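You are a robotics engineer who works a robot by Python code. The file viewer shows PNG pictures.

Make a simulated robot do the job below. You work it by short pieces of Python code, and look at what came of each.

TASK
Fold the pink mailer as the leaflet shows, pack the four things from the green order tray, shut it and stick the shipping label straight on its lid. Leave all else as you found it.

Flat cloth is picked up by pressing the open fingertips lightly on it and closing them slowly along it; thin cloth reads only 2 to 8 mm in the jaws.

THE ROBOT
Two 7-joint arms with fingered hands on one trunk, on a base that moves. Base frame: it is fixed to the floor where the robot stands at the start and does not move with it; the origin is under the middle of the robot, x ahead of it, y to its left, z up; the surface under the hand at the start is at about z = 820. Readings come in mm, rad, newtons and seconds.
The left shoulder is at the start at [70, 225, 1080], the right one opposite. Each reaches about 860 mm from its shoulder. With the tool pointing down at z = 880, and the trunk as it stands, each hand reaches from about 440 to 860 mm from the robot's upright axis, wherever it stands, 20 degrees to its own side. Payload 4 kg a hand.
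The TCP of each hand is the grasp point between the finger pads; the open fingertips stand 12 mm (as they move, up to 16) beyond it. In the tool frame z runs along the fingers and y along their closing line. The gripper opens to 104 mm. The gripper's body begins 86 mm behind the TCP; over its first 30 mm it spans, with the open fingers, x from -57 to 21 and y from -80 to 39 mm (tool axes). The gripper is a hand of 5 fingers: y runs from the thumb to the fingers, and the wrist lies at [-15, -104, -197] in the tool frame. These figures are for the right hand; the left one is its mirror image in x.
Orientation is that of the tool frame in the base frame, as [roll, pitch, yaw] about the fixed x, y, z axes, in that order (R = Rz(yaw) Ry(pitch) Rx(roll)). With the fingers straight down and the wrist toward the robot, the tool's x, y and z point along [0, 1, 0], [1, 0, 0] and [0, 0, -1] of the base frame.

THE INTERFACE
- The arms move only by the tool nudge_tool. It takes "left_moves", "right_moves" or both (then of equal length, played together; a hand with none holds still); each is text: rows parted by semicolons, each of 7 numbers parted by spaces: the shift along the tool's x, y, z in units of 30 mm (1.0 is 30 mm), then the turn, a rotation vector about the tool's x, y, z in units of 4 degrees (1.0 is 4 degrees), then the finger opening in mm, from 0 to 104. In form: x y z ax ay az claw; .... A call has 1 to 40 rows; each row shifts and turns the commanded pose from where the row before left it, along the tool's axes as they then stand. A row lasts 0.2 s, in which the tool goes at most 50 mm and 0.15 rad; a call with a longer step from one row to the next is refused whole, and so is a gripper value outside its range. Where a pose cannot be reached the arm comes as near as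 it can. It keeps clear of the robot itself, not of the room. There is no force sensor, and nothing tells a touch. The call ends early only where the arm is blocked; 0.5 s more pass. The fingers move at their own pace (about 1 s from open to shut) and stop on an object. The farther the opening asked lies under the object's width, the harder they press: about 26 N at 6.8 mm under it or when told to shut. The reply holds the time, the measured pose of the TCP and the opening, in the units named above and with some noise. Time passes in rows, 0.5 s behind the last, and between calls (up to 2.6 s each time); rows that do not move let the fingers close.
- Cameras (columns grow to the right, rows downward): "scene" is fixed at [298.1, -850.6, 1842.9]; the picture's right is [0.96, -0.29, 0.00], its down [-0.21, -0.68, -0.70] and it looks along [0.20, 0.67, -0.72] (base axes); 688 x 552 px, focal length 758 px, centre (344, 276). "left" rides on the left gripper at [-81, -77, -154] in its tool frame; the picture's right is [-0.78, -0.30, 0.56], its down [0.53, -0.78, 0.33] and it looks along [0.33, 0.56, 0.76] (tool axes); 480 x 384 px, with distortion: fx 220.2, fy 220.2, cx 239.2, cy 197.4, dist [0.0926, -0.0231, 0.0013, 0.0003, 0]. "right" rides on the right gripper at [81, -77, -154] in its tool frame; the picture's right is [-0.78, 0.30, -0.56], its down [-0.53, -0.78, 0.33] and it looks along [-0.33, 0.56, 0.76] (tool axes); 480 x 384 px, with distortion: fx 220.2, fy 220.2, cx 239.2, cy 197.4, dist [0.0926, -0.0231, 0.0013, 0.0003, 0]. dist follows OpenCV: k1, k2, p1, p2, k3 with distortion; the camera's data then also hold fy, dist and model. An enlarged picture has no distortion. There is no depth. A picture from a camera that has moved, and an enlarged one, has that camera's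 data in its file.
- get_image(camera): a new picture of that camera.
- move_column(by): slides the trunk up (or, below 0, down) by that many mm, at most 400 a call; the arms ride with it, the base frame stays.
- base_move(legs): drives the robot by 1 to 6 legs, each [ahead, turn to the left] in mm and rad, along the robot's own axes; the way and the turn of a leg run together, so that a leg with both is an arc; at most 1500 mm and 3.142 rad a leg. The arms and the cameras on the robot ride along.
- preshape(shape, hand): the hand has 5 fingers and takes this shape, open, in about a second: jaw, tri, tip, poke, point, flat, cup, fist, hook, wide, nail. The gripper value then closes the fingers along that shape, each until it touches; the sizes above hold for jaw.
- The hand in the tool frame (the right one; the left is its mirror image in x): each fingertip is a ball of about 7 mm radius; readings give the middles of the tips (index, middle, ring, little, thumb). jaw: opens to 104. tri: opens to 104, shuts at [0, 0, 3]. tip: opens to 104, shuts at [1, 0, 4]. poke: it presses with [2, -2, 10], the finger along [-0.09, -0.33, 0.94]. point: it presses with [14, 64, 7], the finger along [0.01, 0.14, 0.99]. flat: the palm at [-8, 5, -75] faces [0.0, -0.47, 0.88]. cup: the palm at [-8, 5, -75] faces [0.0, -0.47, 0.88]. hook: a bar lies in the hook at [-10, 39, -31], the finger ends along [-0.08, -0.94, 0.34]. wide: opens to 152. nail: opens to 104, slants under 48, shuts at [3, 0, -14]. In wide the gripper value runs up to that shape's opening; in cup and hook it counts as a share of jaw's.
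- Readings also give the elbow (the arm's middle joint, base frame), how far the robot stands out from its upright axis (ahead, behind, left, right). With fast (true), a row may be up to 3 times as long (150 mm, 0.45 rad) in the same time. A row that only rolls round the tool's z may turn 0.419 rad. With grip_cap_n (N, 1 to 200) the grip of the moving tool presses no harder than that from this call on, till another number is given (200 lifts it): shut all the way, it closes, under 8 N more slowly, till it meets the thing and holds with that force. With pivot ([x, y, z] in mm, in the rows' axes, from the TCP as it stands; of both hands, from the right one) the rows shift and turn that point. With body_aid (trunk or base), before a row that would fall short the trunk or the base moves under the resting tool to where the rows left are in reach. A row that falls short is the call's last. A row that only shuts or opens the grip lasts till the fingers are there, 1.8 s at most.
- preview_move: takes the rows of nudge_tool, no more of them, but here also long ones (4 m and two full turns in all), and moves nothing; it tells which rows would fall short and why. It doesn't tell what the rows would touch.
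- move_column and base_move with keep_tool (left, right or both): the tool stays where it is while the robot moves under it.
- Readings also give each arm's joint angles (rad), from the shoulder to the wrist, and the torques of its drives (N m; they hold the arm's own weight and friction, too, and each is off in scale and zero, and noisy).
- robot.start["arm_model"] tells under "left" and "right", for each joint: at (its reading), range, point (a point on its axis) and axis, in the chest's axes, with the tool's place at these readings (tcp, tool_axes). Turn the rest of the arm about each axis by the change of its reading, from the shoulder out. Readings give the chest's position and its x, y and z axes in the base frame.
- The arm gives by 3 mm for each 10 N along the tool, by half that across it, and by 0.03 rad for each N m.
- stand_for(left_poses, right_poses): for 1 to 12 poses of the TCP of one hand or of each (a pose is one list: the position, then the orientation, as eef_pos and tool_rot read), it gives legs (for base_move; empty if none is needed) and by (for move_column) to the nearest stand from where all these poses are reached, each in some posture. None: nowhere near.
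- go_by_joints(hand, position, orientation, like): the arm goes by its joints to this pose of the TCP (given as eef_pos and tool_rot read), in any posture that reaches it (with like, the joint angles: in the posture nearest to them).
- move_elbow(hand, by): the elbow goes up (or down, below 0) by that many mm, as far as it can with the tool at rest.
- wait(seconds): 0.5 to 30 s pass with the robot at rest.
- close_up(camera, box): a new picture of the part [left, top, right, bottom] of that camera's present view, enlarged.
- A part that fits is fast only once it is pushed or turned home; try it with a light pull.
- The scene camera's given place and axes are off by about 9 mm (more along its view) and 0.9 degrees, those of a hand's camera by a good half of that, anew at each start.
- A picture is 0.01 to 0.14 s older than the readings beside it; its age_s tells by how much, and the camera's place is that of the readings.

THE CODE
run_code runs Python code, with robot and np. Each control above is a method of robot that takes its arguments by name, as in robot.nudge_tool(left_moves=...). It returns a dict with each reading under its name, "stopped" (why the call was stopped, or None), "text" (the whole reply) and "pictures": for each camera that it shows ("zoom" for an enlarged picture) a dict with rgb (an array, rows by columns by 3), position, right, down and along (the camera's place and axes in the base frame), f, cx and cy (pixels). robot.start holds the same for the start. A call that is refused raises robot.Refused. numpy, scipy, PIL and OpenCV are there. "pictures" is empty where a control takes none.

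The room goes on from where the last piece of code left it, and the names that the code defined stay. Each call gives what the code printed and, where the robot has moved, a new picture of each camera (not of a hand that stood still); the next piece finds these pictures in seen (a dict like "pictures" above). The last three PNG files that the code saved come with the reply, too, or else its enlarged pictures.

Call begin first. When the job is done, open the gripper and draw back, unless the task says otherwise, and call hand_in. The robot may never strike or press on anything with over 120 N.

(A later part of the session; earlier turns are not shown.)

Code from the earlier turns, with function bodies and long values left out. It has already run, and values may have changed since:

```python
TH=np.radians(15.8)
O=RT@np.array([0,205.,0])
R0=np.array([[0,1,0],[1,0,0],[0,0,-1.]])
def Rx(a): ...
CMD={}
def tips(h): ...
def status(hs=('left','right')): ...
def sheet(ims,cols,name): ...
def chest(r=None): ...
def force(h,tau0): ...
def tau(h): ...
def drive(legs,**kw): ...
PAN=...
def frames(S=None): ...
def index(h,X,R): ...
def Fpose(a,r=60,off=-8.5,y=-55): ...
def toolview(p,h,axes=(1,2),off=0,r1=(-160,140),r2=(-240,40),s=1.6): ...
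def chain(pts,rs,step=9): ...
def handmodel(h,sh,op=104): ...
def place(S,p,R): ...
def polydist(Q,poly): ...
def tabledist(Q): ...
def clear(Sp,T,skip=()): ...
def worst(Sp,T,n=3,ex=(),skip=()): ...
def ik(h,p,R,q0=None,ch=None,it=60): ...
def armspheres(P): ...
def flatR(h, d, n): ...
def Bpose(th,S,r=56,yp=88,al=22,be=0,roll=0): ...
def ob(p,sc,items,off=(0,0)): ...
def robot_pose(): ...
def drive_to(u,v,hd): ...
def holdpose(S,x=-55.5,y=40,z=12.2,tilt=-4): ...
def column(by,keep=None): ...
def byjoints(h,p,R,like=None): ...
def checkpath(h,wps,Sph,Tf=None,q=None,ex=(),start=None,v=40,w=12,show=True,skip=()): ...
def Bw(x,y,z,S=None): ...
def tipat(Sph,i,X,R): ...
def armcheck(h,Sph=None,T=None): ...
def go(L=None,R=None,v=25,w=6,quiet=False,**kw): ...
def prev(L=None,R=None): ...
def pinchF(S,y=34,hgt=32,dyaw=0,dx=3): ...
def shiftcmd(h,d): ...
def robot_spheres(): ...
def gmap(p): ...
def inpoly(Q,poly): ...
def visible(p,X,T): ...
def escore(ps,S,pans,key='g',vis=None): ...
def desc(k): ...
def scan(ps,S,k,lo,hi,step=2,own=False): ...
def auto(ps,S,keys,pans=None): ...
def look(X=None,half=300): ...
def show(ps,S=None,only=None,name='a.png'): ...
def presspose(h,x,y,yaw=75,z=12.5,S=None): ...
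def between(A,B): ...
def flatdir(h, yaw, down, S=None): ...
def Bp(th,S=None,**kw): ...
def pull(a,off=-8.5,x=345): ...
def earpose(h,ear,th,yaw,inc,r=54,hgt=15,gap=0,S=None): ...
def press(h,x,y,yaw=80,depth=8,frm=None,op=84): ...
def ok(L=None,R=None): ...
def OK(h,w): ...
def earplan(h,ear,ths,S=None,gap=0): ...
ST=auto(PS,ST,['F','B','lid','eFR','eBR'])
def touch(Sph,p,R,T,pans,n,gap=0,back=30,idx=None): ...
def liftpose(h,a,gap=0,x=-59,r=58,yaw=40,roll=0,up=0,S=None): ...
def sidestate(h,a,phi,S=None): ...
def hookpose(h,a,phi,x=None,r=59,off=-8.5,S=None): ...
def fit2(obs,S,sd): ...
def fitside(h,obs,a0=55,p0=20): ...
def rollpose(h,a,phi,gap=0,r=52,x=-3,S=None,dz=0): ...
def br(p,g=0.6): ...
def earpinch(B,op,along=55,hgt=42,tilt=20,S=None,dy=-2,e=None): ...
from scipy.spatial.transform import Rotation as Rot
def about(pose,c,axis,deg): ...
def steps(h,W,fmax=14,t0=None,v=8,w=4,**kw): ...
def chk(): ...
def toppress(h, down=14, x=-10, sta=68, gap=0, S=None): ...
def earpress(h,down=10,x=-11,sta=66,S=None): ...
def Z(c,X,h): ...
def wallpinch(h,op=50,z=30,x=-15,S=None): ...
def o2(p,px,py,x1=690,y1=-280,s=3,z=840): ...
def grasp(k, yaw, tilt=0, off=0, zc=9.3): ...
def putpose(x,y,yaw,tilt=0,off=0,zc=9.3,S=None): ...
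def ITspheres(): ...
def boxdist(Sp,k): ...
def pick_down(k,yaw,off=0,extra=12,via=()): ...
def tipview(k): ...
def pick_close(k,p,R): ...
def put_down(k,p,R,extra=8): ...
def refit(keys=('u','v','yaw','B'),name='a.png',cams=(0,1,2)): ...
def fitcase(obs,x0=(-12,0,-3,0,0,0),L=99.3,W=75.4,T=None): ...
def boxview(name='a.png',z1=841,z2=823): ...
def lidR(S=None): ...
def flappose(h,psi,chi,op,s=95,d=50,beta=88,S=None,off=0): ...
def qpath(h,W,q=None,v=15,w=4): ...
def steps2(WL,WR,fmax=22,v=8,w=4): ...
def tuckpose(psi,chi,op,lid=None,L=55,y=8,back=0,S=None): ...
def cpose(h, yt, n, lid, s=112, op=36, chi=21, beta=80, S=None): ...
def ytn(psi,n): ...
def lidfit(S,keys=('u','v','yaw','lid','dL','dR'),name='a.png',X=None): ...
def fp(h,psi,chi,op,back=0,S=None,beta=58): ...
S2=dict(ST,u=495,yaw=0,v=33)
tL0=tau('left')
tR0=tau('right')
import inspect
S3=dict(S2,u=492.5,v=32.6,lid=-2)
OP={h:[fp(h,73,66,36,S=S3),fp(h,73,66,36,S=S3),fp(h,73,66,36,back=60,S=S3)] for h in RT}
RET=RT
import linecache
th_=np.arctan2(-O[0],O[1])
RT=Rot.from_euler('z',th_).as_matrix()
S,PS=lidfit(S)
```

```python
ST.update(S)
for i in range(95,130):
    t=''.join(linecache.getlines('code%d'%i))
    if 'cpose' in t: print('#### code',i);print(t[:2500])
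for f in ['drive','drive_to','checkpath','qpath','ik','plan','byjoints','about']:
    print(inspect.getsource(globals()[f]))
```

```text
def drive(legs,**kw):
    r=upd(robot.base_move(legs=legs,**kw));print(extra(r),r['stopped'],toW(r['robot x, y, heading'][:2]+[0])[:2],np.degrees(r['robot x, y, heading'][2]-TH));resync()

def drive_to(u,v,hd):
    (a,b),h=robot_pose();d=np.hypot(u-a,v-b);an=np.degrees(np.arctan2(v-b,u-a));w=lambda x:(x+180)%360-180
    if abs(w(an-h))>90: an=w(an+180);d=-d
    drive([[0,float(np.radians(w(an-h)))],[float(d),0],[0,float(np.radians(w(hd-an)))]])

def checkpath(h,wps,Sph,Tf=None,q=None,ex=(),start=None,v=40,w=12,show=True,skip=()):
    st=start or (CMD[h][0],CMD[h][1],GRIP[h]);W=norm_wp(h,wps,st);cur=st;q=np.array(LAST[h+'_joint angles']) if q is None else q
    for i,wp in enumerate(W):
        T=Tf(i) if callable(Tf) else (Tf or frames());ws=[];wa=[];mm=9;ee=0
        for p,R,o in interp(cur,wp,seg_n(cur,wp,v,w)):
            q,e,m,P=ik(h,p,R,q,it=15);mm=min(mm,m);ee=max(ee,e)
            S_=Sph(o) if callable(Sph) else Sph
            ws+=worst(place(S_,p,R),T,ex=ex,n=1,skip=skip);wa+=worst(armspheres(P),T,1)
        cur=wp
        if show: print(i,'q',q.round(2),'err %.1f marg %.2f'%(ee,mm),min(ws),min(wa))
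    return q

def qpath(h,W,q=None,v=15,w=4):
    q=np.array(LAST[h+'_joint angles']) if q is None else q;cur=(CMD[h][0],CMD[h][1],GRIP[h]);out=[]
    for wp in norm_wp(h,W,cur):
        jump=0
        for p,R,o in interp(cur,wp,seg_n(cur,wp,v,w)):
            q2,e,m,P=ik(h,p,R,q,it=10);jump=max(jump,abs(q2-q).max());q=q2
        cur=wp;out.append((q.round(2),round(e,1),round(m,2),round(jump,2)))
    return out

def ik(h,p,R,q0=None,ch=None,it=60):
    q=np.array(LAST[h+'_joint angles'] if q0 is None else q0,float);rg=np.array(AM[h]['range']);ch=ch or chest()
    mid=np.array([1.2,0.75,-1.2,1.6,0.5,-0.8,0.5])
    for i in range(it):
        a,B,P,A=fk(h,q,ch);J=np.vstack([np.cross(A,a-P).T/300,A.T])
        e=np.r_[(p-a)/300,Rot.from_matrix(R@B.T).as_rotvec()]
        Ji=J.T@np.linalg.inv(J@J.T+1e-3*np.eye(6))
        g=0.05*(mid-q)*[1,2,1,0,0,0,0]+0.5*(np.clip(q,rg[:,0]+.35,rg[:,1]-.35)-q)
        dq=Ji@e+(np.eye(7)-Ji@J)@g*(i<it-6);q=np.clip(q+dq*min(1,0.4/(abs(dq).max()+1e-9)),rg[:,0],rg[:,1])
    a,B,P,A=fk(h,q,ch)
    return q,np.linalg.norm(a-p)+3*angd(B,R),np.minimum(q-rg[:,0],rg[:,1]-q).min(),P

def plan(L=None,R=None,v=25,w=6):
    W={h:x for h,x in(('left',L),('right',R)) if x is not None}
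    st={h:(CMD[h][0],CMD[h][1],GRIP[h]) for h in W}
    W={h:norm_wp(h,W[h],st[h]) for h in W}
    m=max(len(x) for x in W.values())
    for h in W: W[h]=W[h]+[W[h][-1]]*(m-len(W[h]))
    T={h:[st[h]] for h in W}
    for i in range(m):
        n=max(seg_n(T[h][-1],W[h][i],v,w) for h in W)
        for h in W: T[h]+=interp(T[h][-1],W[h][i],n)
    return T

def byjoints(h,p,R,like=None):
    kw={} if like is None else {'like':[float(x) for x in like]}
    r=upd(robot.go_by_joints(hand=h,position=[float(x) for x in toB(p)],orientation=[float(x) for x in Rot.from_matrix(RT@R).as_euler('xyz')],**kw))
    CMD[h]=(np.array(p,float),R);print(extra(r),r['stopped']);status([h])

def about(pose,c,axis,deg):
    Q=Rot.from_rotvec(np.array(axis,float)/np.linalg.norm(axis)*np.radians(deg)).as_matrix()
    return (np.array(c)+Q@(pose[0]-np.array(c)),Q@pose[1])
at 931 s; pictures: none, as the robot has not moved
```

```python
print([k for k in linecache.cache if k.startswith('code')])
print(robot_pose(),chest()[0])
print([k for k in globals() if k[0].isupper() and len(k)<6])
Sc=dict(ST)
for h in ('left','right'):
    k='dL' if h=='left' else 'dR'
    for ps,n in((69,35),(80,35),(92,35)):
        yt=ytn(ps,n)
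        p,R,o=cpose(h,yt,n,-2,beta=72)
        Sp=place(handmodel(h,'jaw',o),p,R);T=frames(dict(Sc,lid=-2,dL=ps,dR=ps))
        loc=(Sp[:5,:3]-T['lid'][:3,3])@T['lid'][:3,:3]-[148,0,0]
        print(h,ps,round(yt,1),p.round(1),worst(Sp,T,4));print(loc.round(1).tolist())
```

```text
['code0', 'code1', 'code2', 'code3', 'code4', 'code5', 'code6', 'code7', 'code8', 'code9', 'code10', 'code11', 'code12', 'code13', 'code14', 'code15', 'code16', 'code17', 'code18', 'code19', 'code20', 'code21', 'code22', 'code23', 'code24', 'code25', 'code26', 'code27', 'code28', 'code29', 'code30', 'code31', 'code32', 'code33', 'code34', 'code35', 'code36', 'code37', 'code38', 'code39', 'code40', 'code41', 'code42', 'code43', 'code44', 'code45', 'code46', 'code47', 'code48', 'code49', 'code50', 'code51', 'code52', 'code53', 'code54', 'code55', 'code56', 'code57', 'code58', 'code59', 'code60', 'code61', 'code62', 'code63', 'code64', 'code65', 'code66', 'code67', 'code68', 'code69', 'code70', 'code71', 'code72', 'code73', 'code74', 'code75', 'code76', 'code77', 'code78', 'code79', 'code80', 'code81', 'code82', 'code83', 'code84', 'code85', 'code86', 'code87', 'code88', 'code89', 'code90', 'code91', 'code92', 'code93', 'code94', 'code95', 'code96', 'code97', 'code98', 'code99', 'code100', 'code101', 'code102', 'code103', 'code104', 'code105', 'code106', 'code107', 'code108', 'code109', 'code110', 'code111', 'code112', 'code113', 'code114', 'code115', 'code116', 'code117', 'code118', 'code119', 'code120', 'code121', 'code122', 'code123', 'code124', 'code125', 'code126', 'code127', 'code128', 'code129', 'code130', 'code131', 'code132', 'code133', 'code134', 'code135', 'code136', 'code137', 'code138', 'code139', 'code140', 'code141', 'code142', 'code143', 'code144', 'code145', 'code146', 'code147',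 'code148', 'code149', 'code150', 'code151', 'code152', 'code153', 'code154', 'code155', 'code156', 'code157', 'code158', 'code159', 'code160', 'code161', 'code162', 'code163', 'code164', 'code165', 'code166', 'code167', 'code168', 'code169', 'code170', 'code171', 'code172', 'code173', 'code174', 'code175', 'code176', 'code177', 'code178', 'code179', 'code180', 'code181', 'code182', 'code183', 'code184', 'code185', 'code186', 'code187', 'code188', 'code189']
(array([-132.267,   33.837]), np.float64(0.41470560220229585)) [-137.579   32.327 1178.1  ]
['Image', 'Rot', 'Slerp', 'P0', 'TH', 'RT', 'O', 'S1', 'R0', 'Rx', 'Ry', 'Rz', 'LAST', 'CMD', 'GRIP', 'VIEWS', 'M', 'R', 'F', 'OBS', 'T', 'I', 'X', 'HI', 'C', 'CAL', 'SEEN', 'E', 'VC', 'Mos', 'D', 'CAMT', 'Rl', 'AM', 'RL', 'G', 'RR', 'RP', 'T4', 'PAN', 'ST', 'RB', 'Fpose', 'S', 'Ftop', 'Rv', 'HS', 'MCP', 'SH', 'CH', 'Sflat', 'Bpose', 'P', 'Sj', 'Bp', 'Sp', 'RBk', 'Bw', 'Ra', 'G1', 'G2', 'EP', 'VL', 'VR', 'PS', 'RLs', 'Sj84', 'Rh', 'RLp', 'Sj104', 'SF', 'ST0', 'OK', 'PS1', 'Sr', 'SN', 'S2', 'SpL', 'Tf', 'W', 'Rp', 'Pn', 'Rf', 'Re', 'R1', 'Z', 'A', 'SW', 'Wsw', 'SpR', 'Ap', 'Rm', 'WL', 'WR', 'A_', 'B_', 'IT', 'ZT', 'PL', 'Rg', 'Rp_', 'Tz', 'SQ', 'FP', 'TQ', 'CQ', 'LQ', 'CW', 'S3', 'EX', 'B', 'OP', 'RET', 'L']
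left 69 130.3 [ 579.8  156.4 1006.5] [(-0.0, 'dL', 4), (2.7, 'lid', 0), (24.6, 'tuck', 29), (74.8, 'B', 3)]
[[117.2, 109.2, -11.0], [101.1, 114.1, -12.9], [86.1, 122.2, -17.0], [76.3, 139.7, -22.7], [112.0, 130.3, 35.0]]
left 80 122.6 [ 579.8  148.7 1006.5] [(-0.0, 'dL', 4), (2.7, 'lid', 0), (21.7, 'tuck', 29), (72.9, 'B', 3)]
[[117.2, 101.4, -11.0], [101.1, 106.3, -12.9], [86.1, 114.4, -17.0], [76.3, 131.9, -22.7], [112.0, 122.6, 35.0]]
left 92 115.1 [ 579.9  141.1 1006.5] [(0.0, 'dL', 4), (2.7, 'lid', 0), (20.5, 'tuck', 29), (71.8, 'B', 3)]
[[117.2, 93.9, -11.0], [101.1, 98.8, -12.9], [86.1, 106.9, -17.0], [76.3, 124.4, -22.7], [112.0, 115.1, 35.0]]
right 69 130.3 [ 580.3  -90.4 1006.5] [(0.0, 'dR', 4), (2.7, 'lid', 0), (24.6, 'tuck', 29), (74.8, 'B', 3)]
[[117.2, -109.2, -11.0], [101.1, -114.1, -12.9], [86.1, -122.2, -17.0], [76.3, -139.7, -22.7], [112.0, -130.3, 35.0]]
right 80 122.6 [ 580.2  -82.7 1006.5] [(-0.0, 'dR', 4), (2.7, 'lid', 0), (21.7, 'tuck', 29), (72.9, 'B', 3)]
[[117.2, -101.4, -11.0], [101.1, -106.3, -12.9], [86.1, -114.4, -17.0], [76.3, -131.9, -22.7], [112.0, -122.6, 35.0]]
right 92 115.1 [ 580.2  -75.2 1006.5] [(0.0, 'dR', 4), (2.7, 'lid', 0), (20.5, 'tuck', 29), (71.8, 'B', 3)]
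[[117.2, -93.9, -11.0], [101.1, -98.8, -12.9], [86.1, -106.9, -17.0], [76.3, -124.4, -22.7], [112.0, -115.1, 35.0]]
at 931 s; pictures: none, as the robot has not moved
```

```python
wl=[(CMD['left'][0]+[-25,35,10],CMD['left'][1],36),(np.array([470,300,1030.]),Rx(-45)@R0,36)]
wr=[(CMD['right'][0]+[-25,-35,10],CMD['right'][1],36),(np.array([480,-240,1030.]),Rx(45)@R0,36)]
for h,w_ in(('left',wl),('right',wr)): checkpath(h,w_,handmodel(h,'jaw',36))
ok(wl,wr);go(wl,wr,v=18,w=5,quiet=True)
drive([[95,0]])
PS=look(Bw(40,0,130),280);S=auto(PS,ST,['u','v','yaw','lid','dL','dR','tuck']);show(PS,S)
status()
```

```text
0 q [ 1.12  0.73 -1.11  2.07  0.31 -1.71  2.49] err 0.0 marg 0.29 (47.6, 'dL', 4) (224.8, 'tuck', 20)
1 q [ 1.19  1.15 -1.12  1.6   1.84 -0.78  0.52] err 0.0 marg 0.41 (76.2, 'dL', 4) (265.4, 'tuck', 20)
0 q [ 1.16  0.76 -1.16  2.08  0.34 -1.7   2.53] err 0.0 marg 0.30 (48.2, 'dR', 4) (225.5, 'tuck', 20)
1 q [ 1.2   1.15 -1.13  1.55  1.86 -0.79  0.48] err 0.0 marg 0.41 (75.8, 'dR', 4) (265.2, 'tuck', 20)
[] None [-42.898  33.075] 0.8730718383069549
{'u': 493.5, 'v': 34.1, 'yaw': 0.1, 'lid': -2.1, 'dL': 70.7, 'dR': 68.9, 'tuck': 72.2}
left pos [ 560.8  303.3 1029.1] err [ 0.1  0.  -0. ] ang 0.0 open 35.8 jaw q [ 0.99  1.09 -0.84  1.6   1.71 -0.87  0.55]
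right pos [ 572.4 -235.4 1030.4] err [ 0.1 -0.  -0. ] ang 0.0 open 32.4 jaw q [ 1.11  1.13 -1.    1.56  1.81 -0.82  0.51]
at 937 s; pictures: scene, right, left, a.png
```

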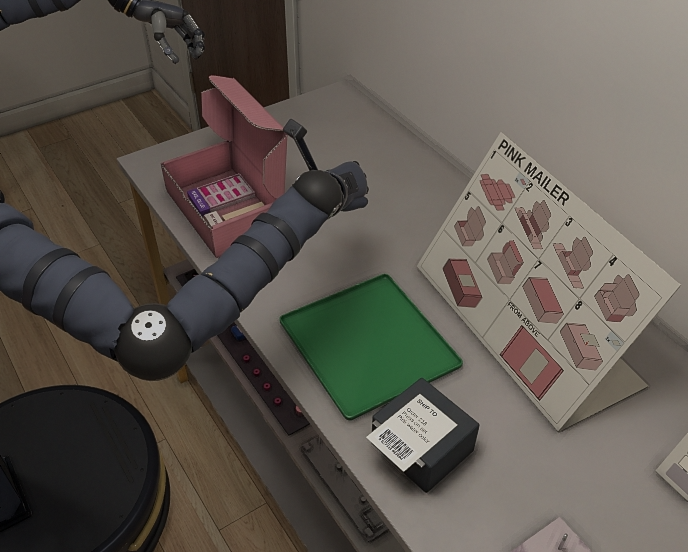

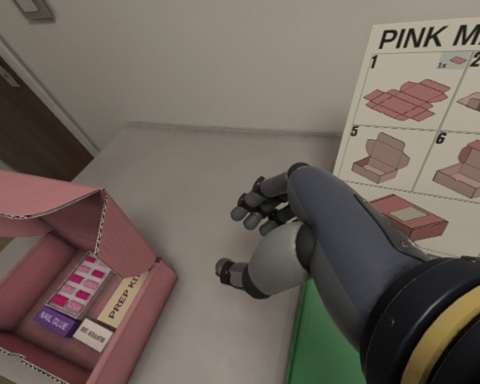

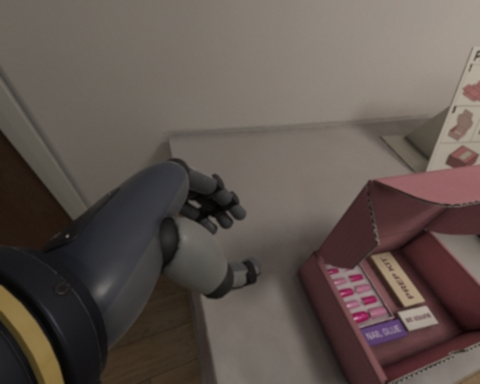

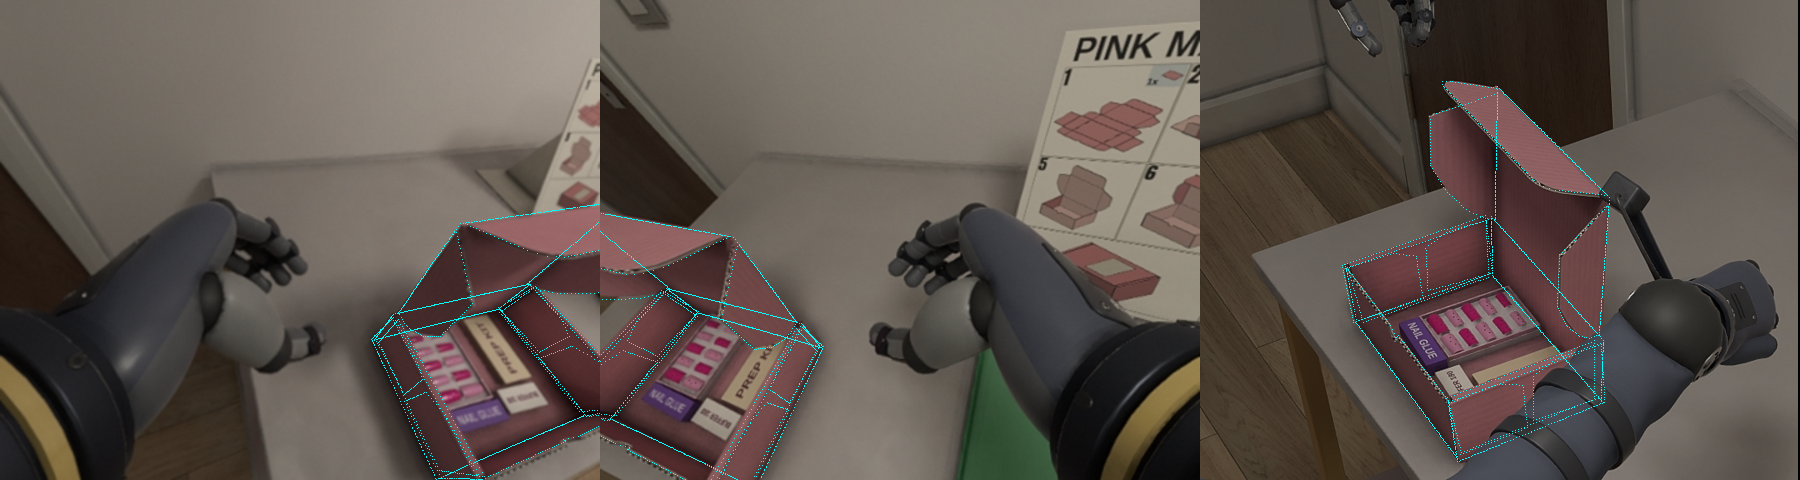

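```python
S['v']=33.5;ST.update(S);l0=ST['lid']
CQ=[(70,35),(78,36),(86,37),(94,38)];LQ=[5,13,20,27,35,45,55,64]
CW={}
for h in('left','right'):
    W=[cpose(h,200,35,l0,beta=72),cpose(h,142,35,l0,beta=72)]+[cpose(h,ytn(a,n),n,l0,beta=72) for a,n in CQ]+[cpose(h,ytn(94,38),38,l,beta=72) for l in LQ]
    CW[h]=W
    Tf=lambda i: frames() if i<2 else frames(dict(ST,dL=CQ[min(i-2,3)][0],dR=CQ[min(i-2,3)][0],lid=l0 if i<6 else LQ[i-6]))
    for i,(x,qq) in enumerate(zip(W,qpath(h,W))):
        print(h,i,x[0].round(0),qq[0],qq[1:],worst(place(handmodel(h,'jaw',36),*x[:2]),Tf(i),n=3))
print(prev(CW['left'],CW['right']))
```

```text
left 0 [ 580.  227. 1006.] [ 1.07  0.75 -1.    1.02  2.42 -1.16  0.05] (np.float64(0.0), np.float64(0.44), np.float64(0.09)) [(62.2, 'dL', 0), (63.4, 'lid', 0), (73.4, 'tuck', 0)]
left 1 [ 580.  169. 1006.] [ 1.1   0.72 -1.11  1.13  2.44 -1.    0.09] (np.float64(0.0), np.float64(0.42), np.float64(0.04)) [(8.6, 'dL', 0), (8.6, 'lid', 0), (28.4, 'tuck', 0)]
left 2 [ 580.  156. 1006.] [ 1.11  0.71 -1.13  1.14  2.44 -0.97  0.1 ] (np.float64(0.0), np.float64(0.42), np.float64(0.03)) [(0.0, 'dL', 4), (2.7, 'lid', 0), (24.2, 'tuck', 29)]
left 3 [ 579.  151. 1007.] [ 1.12  0.71 -1.14  1.16  2.45 -0.95  0.11] (np.float64(0.0), np.float64(0.41), np.float64(0.02)) [(-0.0, 'dL', 4), (1.7, 'lid', 0), (21.6, 'tuck', 29)]
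left 4 [ 578.  146. 1007.] [ 1.12  0.71 -1.15  1.17  2.45 -0.93  0.11] (np.float64(0.0), np.float64(0.41), np.float64(0.02)) [(-0.0, 'dL', 4), (0.7, 'lid', 0), (20.0, 'tuck', 29)]
left 5 [ 577.  140. 1007.] [ 1.12  0.7  -1.17  1.18  2.46 -0.92  0.11] (np.float64(0.0), np.float64(0.4), np.float64(0.02)) [(-0.3, 'lid', 0), (0.0, 'dL', 4), (19.2, 'tuck', 29)]
left 6 [ 563.  140. 1006.] [ 1.08  0.76 -1.14  1.29  2.47 -0.84  0.  ] (np.float64(0.0), np.float64(0.39), np.float64(0.06)) [(-0.3, 'lid', 0), (0.0, 'dL', 4), (19.2, 'tuck', 29)]
left 7 [ 548.  140. 1003.] [ 1.02  0.81 -1.11  1.39  2.49 -0.76 -0.14] (np.float64(0.0), np.float64(0.37), np.float64(0.08)) [(-0.3, 'lid', 0), (0.0, 'dL', 4), (19.2, 'tuck', 29)]
left 8 [534. 140. 999.] [ 0.96  0.84 -1.08  1.47  2.53 -0.7  -0.29] (np.float64(0.0), np.float64(0.34), np.float64(0.07)) [(-0.3, 'lid', 0), (0.0, 'dL', 4), (19.2, 'tuck', 29)]
left 9 [522. 140. 993.] [ 0.87  0.86 -1.01  1.53  2.54 -0.67 -0.44] (np.float64(0.0), np.float64(0.32), np.float64(0.08)) [(-0.3, 'lid', 0), (-0.0, 'dL', 4), (19.2, 'tuck', 29)]
left 10 [508. 140. 985.] [ 0.76  0.87 -0.92  1.58  2.56 -0.65 -0.62] (np.float64(0.0), np.float64(0.3), np.float64(0.09)) [(-0.3, 'lid', 0), (0.0, 'dL', 4), (19.2, 'tuck', 29)]
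left 11 [494. 140. 971.] [ 0.62  0.85 -0.8   1.62  2.57 -0.65 -0.85] (np.float64(0.0), np.float64(0.29), np.float64(0.08)) [(-0.3, 'lid', 0), (-0.0, 'dL', 4), (19.2, 'tuck', 29)]
left 12 [481. 140. 956.] [ 0.49  0.81 -0.69  1.63  2.58 -0.7  -1.09] (np.float64(0.0), np.float64(0.28), np.float64(0.08)) [(-0.3, 'lid', 0), (-0.0, 'dL', 4), (19.2, 'tuck', 29)]
left 13 [473. 140. 940.] [ 0.4   0.75 -0.6   1.61  2.59 -0.76 -1.3 ] (np.float64(0.0), np.float64(0.27), np.float64(0.07)) [(-0.3, 'lid', 0), (0.0, 'dL', 4), (17.0, 'IL', 4)]
right 0 [ 580. -159. 1006.] [ 1.07  0.79 -1.03  1.05  2.46 -1.14  0.04] (np.float64(0.0), np.float64(0.41), np.float64(0.09)) [(61.7, 'dR', 0), (63.4, 'lid', 0), (73.4, 'tuck', 0)]
right 1 [ 580. -101. 1006.] [ 1.1   0.76 -1.12  1.15  2.47 -0.98  0.09] (np.float64(0.0), np.float64(0.39), np.float64(0.04)) [(8.6, 'dR', 0), (8.6, 'lid', 0), (28.4, 'tuck', 0)]
right 2 [ 580.  -89. 1006.] [ 1.11  0.75 -1.14  1.17  2.47 -0.95  0.1 ] (np.float64(0.0), np.float64(0.39), np.float64(0.03)) [(-0.0, 'dR', 4), (2.7, 'lid', 0), (24.2, 'tuck', 29)]
right 3 [ 579.  -84. 1007.] [ 1.11  0.75 -1.15  1.18  2.47 -0.94  0.1 ] (np.float64(0.0), np.float64(0.39), np.float64(0.02)) [(-0.0, 'dR', 4), (1.7, 'lid', 0), (21.6, 'tuck', 29)]
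right 4 [ 578.  -78. 1007.] [ 1.12  0.74 -1.16  1.19  2.47 -0.92  0.11] (np.float64(0.0), np.float64(0.39), np.float64(0.02)) [(0.0, 'dR', 4), (0.7, 'lid', 0), (20.0, 'tuck', 29)]
right 5 [ 577.  -73. 1007.] [ 1.12  0.74 -1.17  1.21  2.48 -0.9   0.11] (np.float64(0.0), np.float64(0.39), np.float64(0.02)) [(-0.3, 'lid', 0), (-0.0, 'dR', 4), (19.2, 'tuck', 29)]
right 6 [ 563.  -73. 1006.] [ 1.07  0.79 -1.15  1.31  2.49 -0.83 -0.  ] (np.float64(0.0), np.float64(0.37), np.float64(0.06)) [(-0.3, 'lid', 0), (0.0, 'dR', 4), (19.2, 'tuck', 29)]
right 7 [ 548.  -73. 1003.] [ 1.01  0.84 -1.11  1.41  2.51 -0.75 -0.15] (np.float64(0.0), np.float64(0.35), np.float64(0.08)) [(-0.3, 'lid', 0), (0.0, 'dR', 4), (19.2, 'tuck', 29)]
right 8 [535. -73. 999.] [ 0.94  0.87 -1.06  1.49  2.54 -0.7  -0.3 ] (np.float64(0.0), np.float64(0.33), np.float64(0.07)) [(-0.3, 'lid', 0), (0.0, 'dR', 4), (19.2, 'tuck', 29)]
right 9 [522. -73. 993.] [ 0.85  0.89 -0.99  1.55  2.55 -0.66 -0.45] (np.float64(0.0), np.float64(0.31), np.float64(0.08)) [(-0.3, 'lid', 0), (0.0, 'dR', 4), (19.2, 'tuck', 29)]
right 10 [509. -73. 985.] [ 0.73  0.89 -0.9   1.6   2.56 -0.64 -0.63] (np.float64(0.0), np.float64(0.3), np.float64(0.09)) [(-0.3, 'lid', 0), (0.0, 'dR', 4), (19.2, 'tuck', 29)]
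right 11 [494. -73. 971.] [ 0.59  0.87 -0.77  1.64  2.58 -0.65 -0.86] (np.float64(0.0), np.float64(0.29), np.float64(0.08)) [(-0.3, 'lid', 0), (0.0, 'dR', 4), (19.2, 'tuck', 29)]
right 12 [481. -73. 956.] [ 0.45  0.82 -0.65  1.65  2.59 -0.69 -1.09] (np.float64(0.0), np.float64(0.28), np.float64(0.08)) [(-0.3, 'lid', 0), (0.0, 'dR', 4), (19.2, 'tuck', 29)]
right 13 [473. -73. 940.] [ 0.36  0.77 -0.57  1.63  2.59 -0.76 -1.31] (np.float64(0.0), np.float64(0.27), np.float64(0.07)) [(-0.3, 'lid', 0), (0.0, 'dR', 4), (16.7, 'IR', 4)]
every row is in reach
at 937 s; pictures: scene
```

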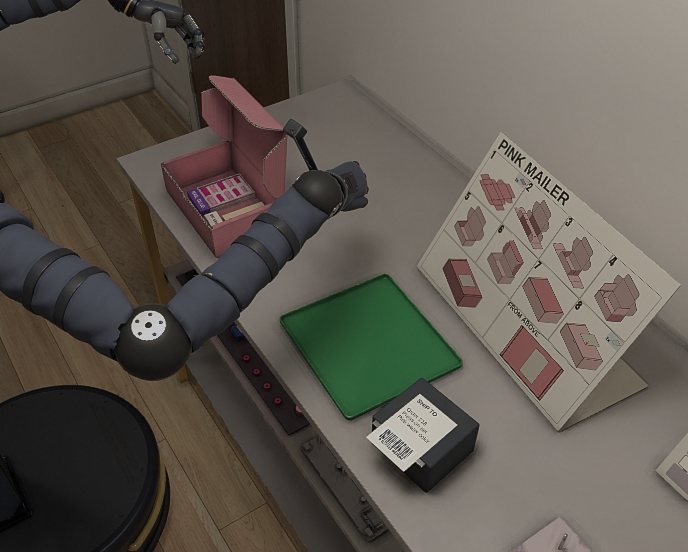

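```python
AP={h:[cpose(h,200,32,l0,op=46,beta=72),cpose(h,165,32,l0,op=36,beta=72),cpose(h,139,32,l0,beta=72),cpose(h,139,32,l0,beta=72)] for h in CW}
ok(AP['left'],AP['right'])
go(AP['left'],AP['right'],v=16,w=5,grip_cap_n=26)
tL0=tau('left');tR0=tau('right')
S,PS=lidfit(ST)
T=frames(S)
for h in CW: print(h,((tips(h)-T['lid'][:3,3])@T['lid'][:3,:3]-[148,0,0]).round(1).tolist())
```

```text
left pos [ 581.7  164.7 1006.8] err [-1.2 -1.   0.7] ang 0.3 open 35.7 jaw q [ 0.96  0.62 -0.78  1.12  2.15 -1.11  0.21]
right pos [ 584.4  -99.9 1005.6] err [ 1.2 -1.4 -0.5] ang 0.4 open 35.6 jaw q [ 1.01  0.69 -0.9   1.13  2.27 -1.05  0.17]
{'u': 493.6, 'v': 32.9, 'yaw': 0.1, 'lid': -1.7, 'dL': 70.5, 'dR': 69.0}
left [[117.8, 117.8, -13.4], [102.6, 122.3, -15.8], [86.5, 130.2, -19.6], [77.5, 144.3, -26.4], [112.2, 138.9, 33.4]]
right [[116.6, -119.0, -14.3], [100.1, -123.8, -18.0], [85.8, -131.6, -21.3], [76.0, -145.8, -28.2], [111.6, -139.4, 31.4]]
at 941 s; pictures: scene, right, left, a.png
```

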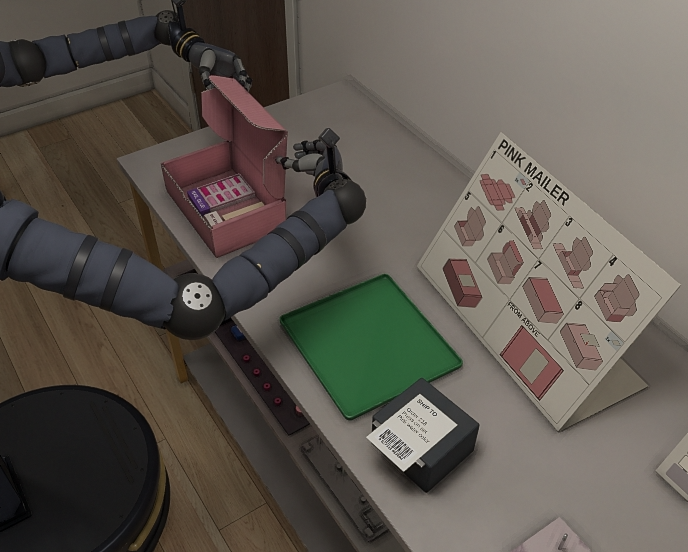

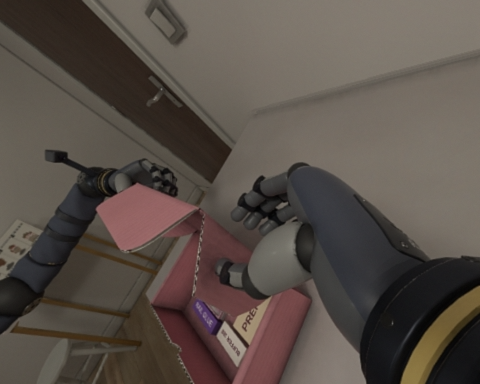

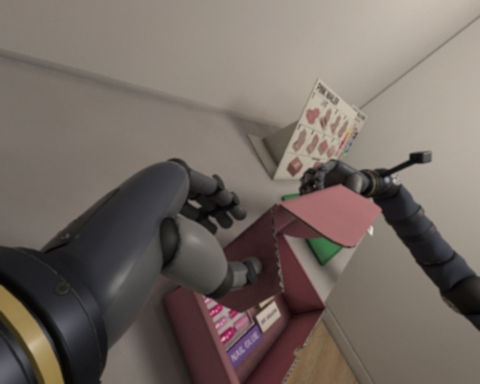

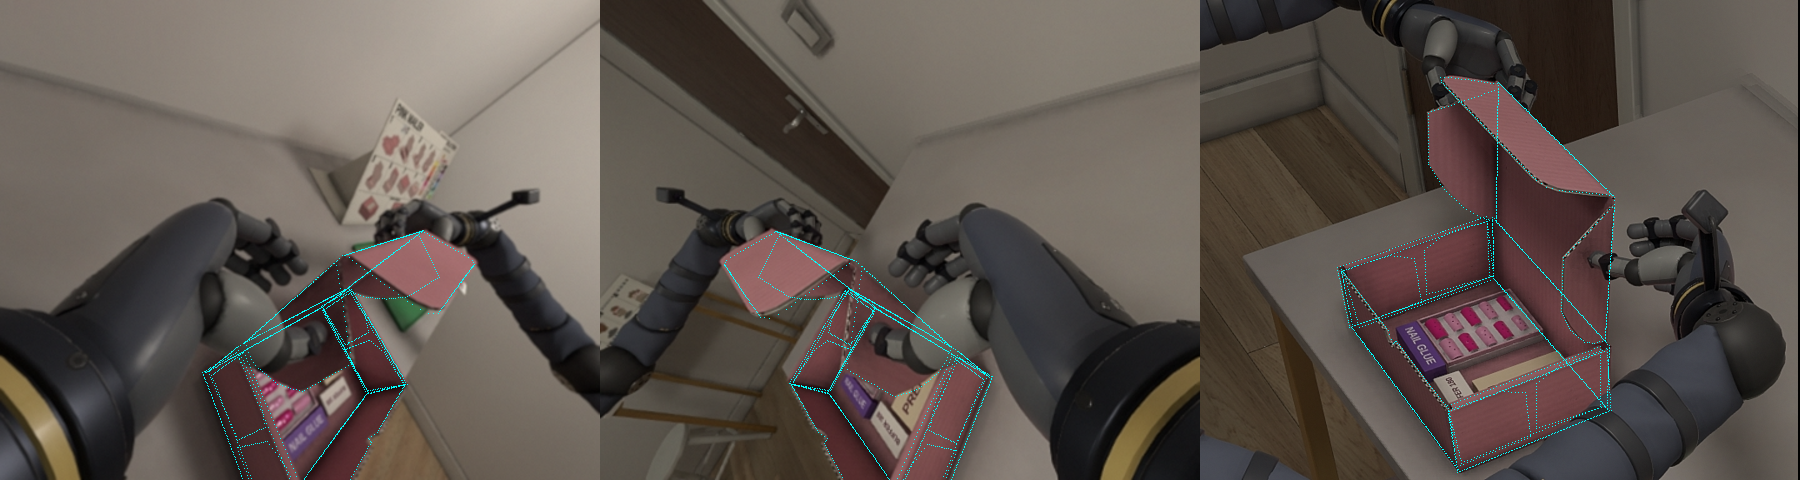

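```python
steps2(CW['left'][2:6],CW['right'][2:6],v=6)
S,PS=lidfit(dict(S,dL=90,dR=90))
def tipsin(S,k='lid'):
    T=frames(S)
    for h in ('left','right'): print(h,((tips(h)-T[k][:3,3])@T[k][:3,:3]-[148,0,0]).round(1).tolist())
tipsin(S)
```

```text
0 L [ 0.1 -1.3  0.9] [-1.9  2.6 -0.4] 35.8 | R [ 1.7 -0.3  0.2] [-1.2 -2.5  0.3] 35.6
1 L [-0.3  0.7  1.5] [-1.3  2.9  0.1] 36.1 | R [1.2 0.1 2.2] [-1.3 -1.8  0.3] 35.7
2 L [-0.  -0.3  0.5] [-1.   3.1  0.5] 33.0 | R [ 2.1 -0.5  1. ] [-0.2 -1.4  0.1] 38.4
3 L [0.9 0.6 0.3] [-1.5  3.1 -0.4] 36.0 | R [ 1.4 -0.6  0.3] [-2.3 -4.   0.7] 35.7
{'u': 492.4, 'v': 33.0, 'yaw': -0.5, 'lid': -0.7, 'dL': 95.2, 'dR': 95.3}
left [[117.5, 95.2, -11.7], [102.3, 99.7, -13.7], [86.1, 107.7, -17.2], [77.0, 121.8, -23.6], [113.1, 115.3, 35.8]]
right [[117.6, -91.8, -12.8], [101.1, -96.5, -16.2], [86.7, -104.3, -19.5], [76.8, -118.5, -26.4], [112.6, -113.2, 31.9]]
at 943 s; pictures: scene, right, left, a.png
```

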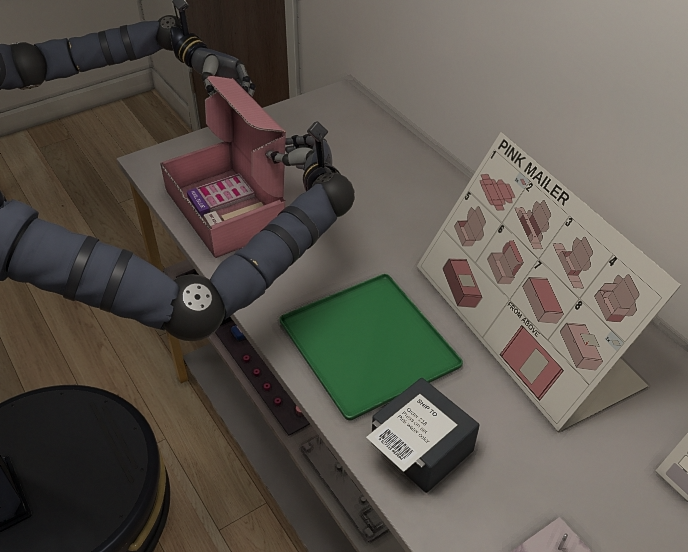

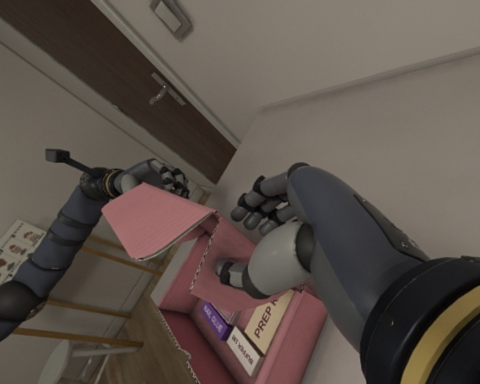

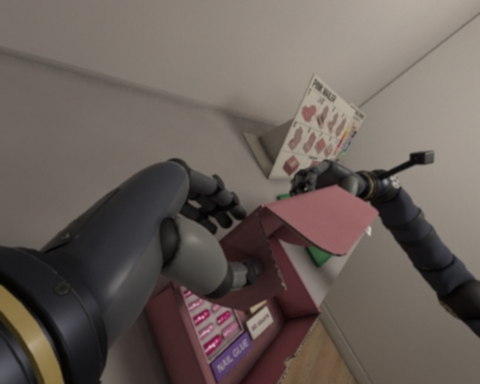

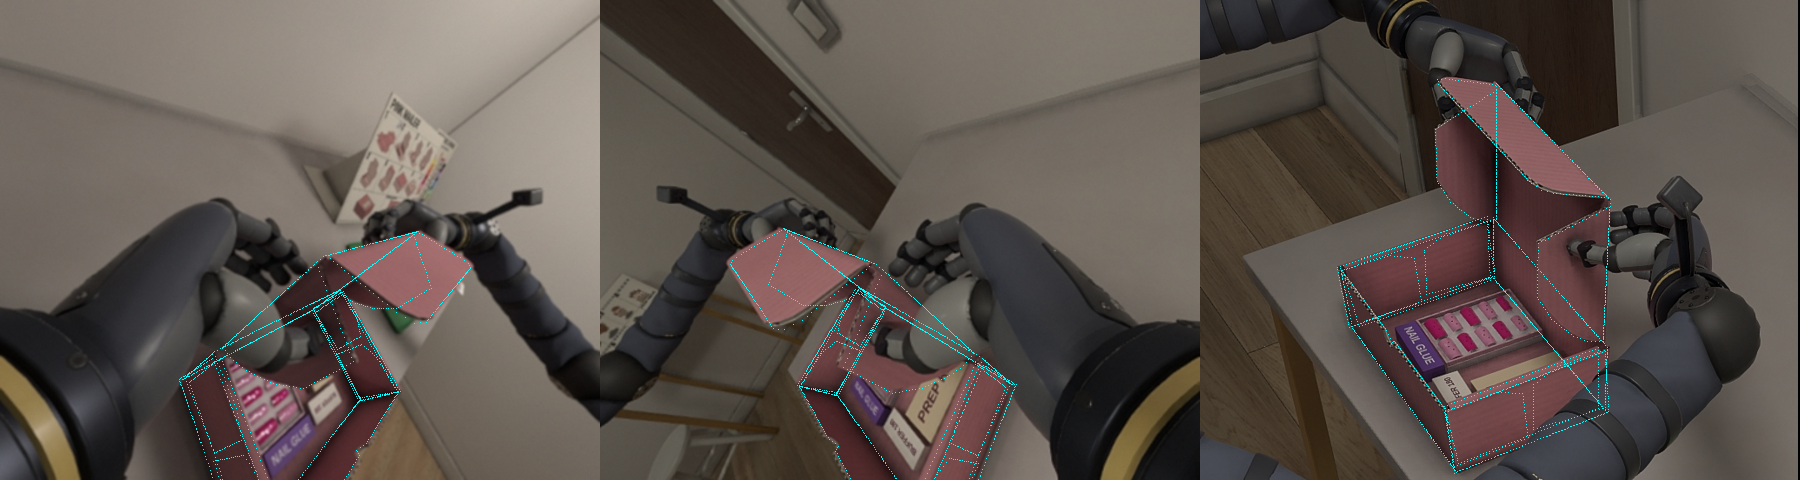

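```python
steps2(CW['left'][6:9],CW['right'][6:9],v=7,w=3.5)
S,PS=lidfit(dict(S,lid=14,u=S['u']-3),keys=('u','v','yaw','lid','B','dL','dR'))
tipsin(S)
```

```text
0 L [-0.  -0.8  0.9] [0.  2.1 0.7] 34.9 | R [-0.7 -1.8 -0.6] [ 1.  -0.6  0.1] 36.1
1 L [ 0.3 -0.3  0.3] [2.5 0.1 1.1] 36.2 | R [ 2.1 -1.8 -0.4] [ 0.1 -1.   1.4] 34.3
2 L [0.8 0.8 1.2] [ 5.5 -2.3  2.1] 36.0 | R [ 1.  -1.7  0.5] [0.9 0.2 1.7] 37.9
{'u': 484.0, 'v': 33.3, 'yaw': -0.4, 'lid': 6.9, 'B': 89.2, 'dL': 93.6, 'dR': 94.8}
left [[115.9, 94.1, -6.5], [101.8, 99.0, -10.4], [86.6, 107.1, -16.6], [78.9, 121.3, -24.6], [103.5, 114.7, 39.7]]
right [[116.3, -93.7, -7.5], [99.6, -98.5, -12.2], [86.0, -106.3, -17.9], [77.5, -120.4, -26.5], [103.7, -114.9, 38.6]]
at 947 s; pictures: scene, right, left, a.png
```

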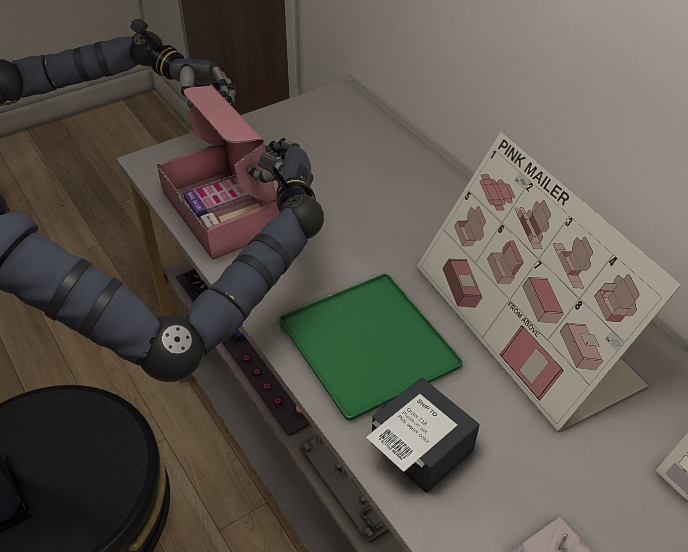

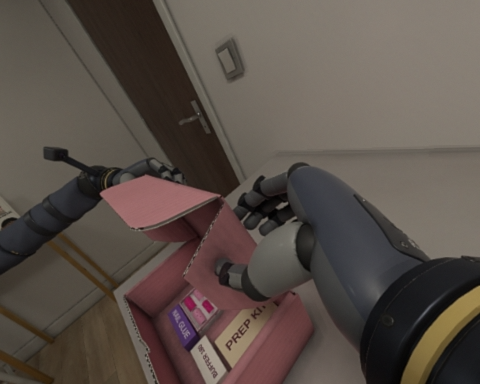

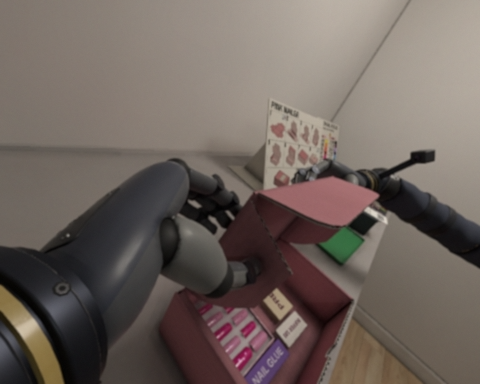

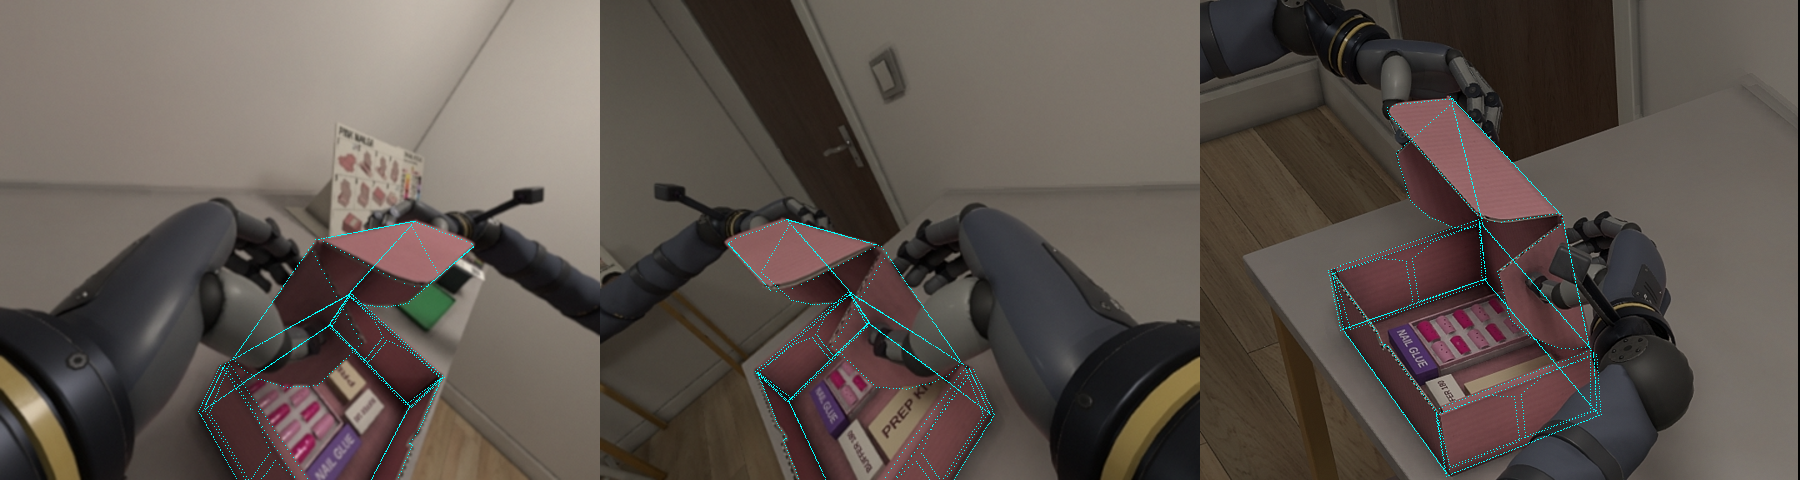

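```python
S_=auto(PS,S,['u','v','yaw','lid','B','dL','dR','pitch','z','tuck'])
print(escore(PS,S,list(PAN))[0],escore(PS,S_,list(PAN))[0])
sheet([Z('scene',Bw(76,-120,10),70),Z('scene',Bw(-76,-120,10),70),Z('right',Bw(70,-115,70),70)],3,'b.png')
show(PS,S_)
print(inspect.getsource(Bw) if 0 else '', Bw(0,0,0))
```

```text
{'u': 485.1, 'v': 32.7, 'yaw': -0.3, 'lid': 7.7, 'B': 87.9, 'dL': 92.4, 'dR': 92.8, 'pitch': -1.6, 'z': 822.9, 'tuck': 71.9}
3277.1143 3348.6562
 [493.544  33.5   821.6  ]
at 947 s; pictures: b.png, a.png
```

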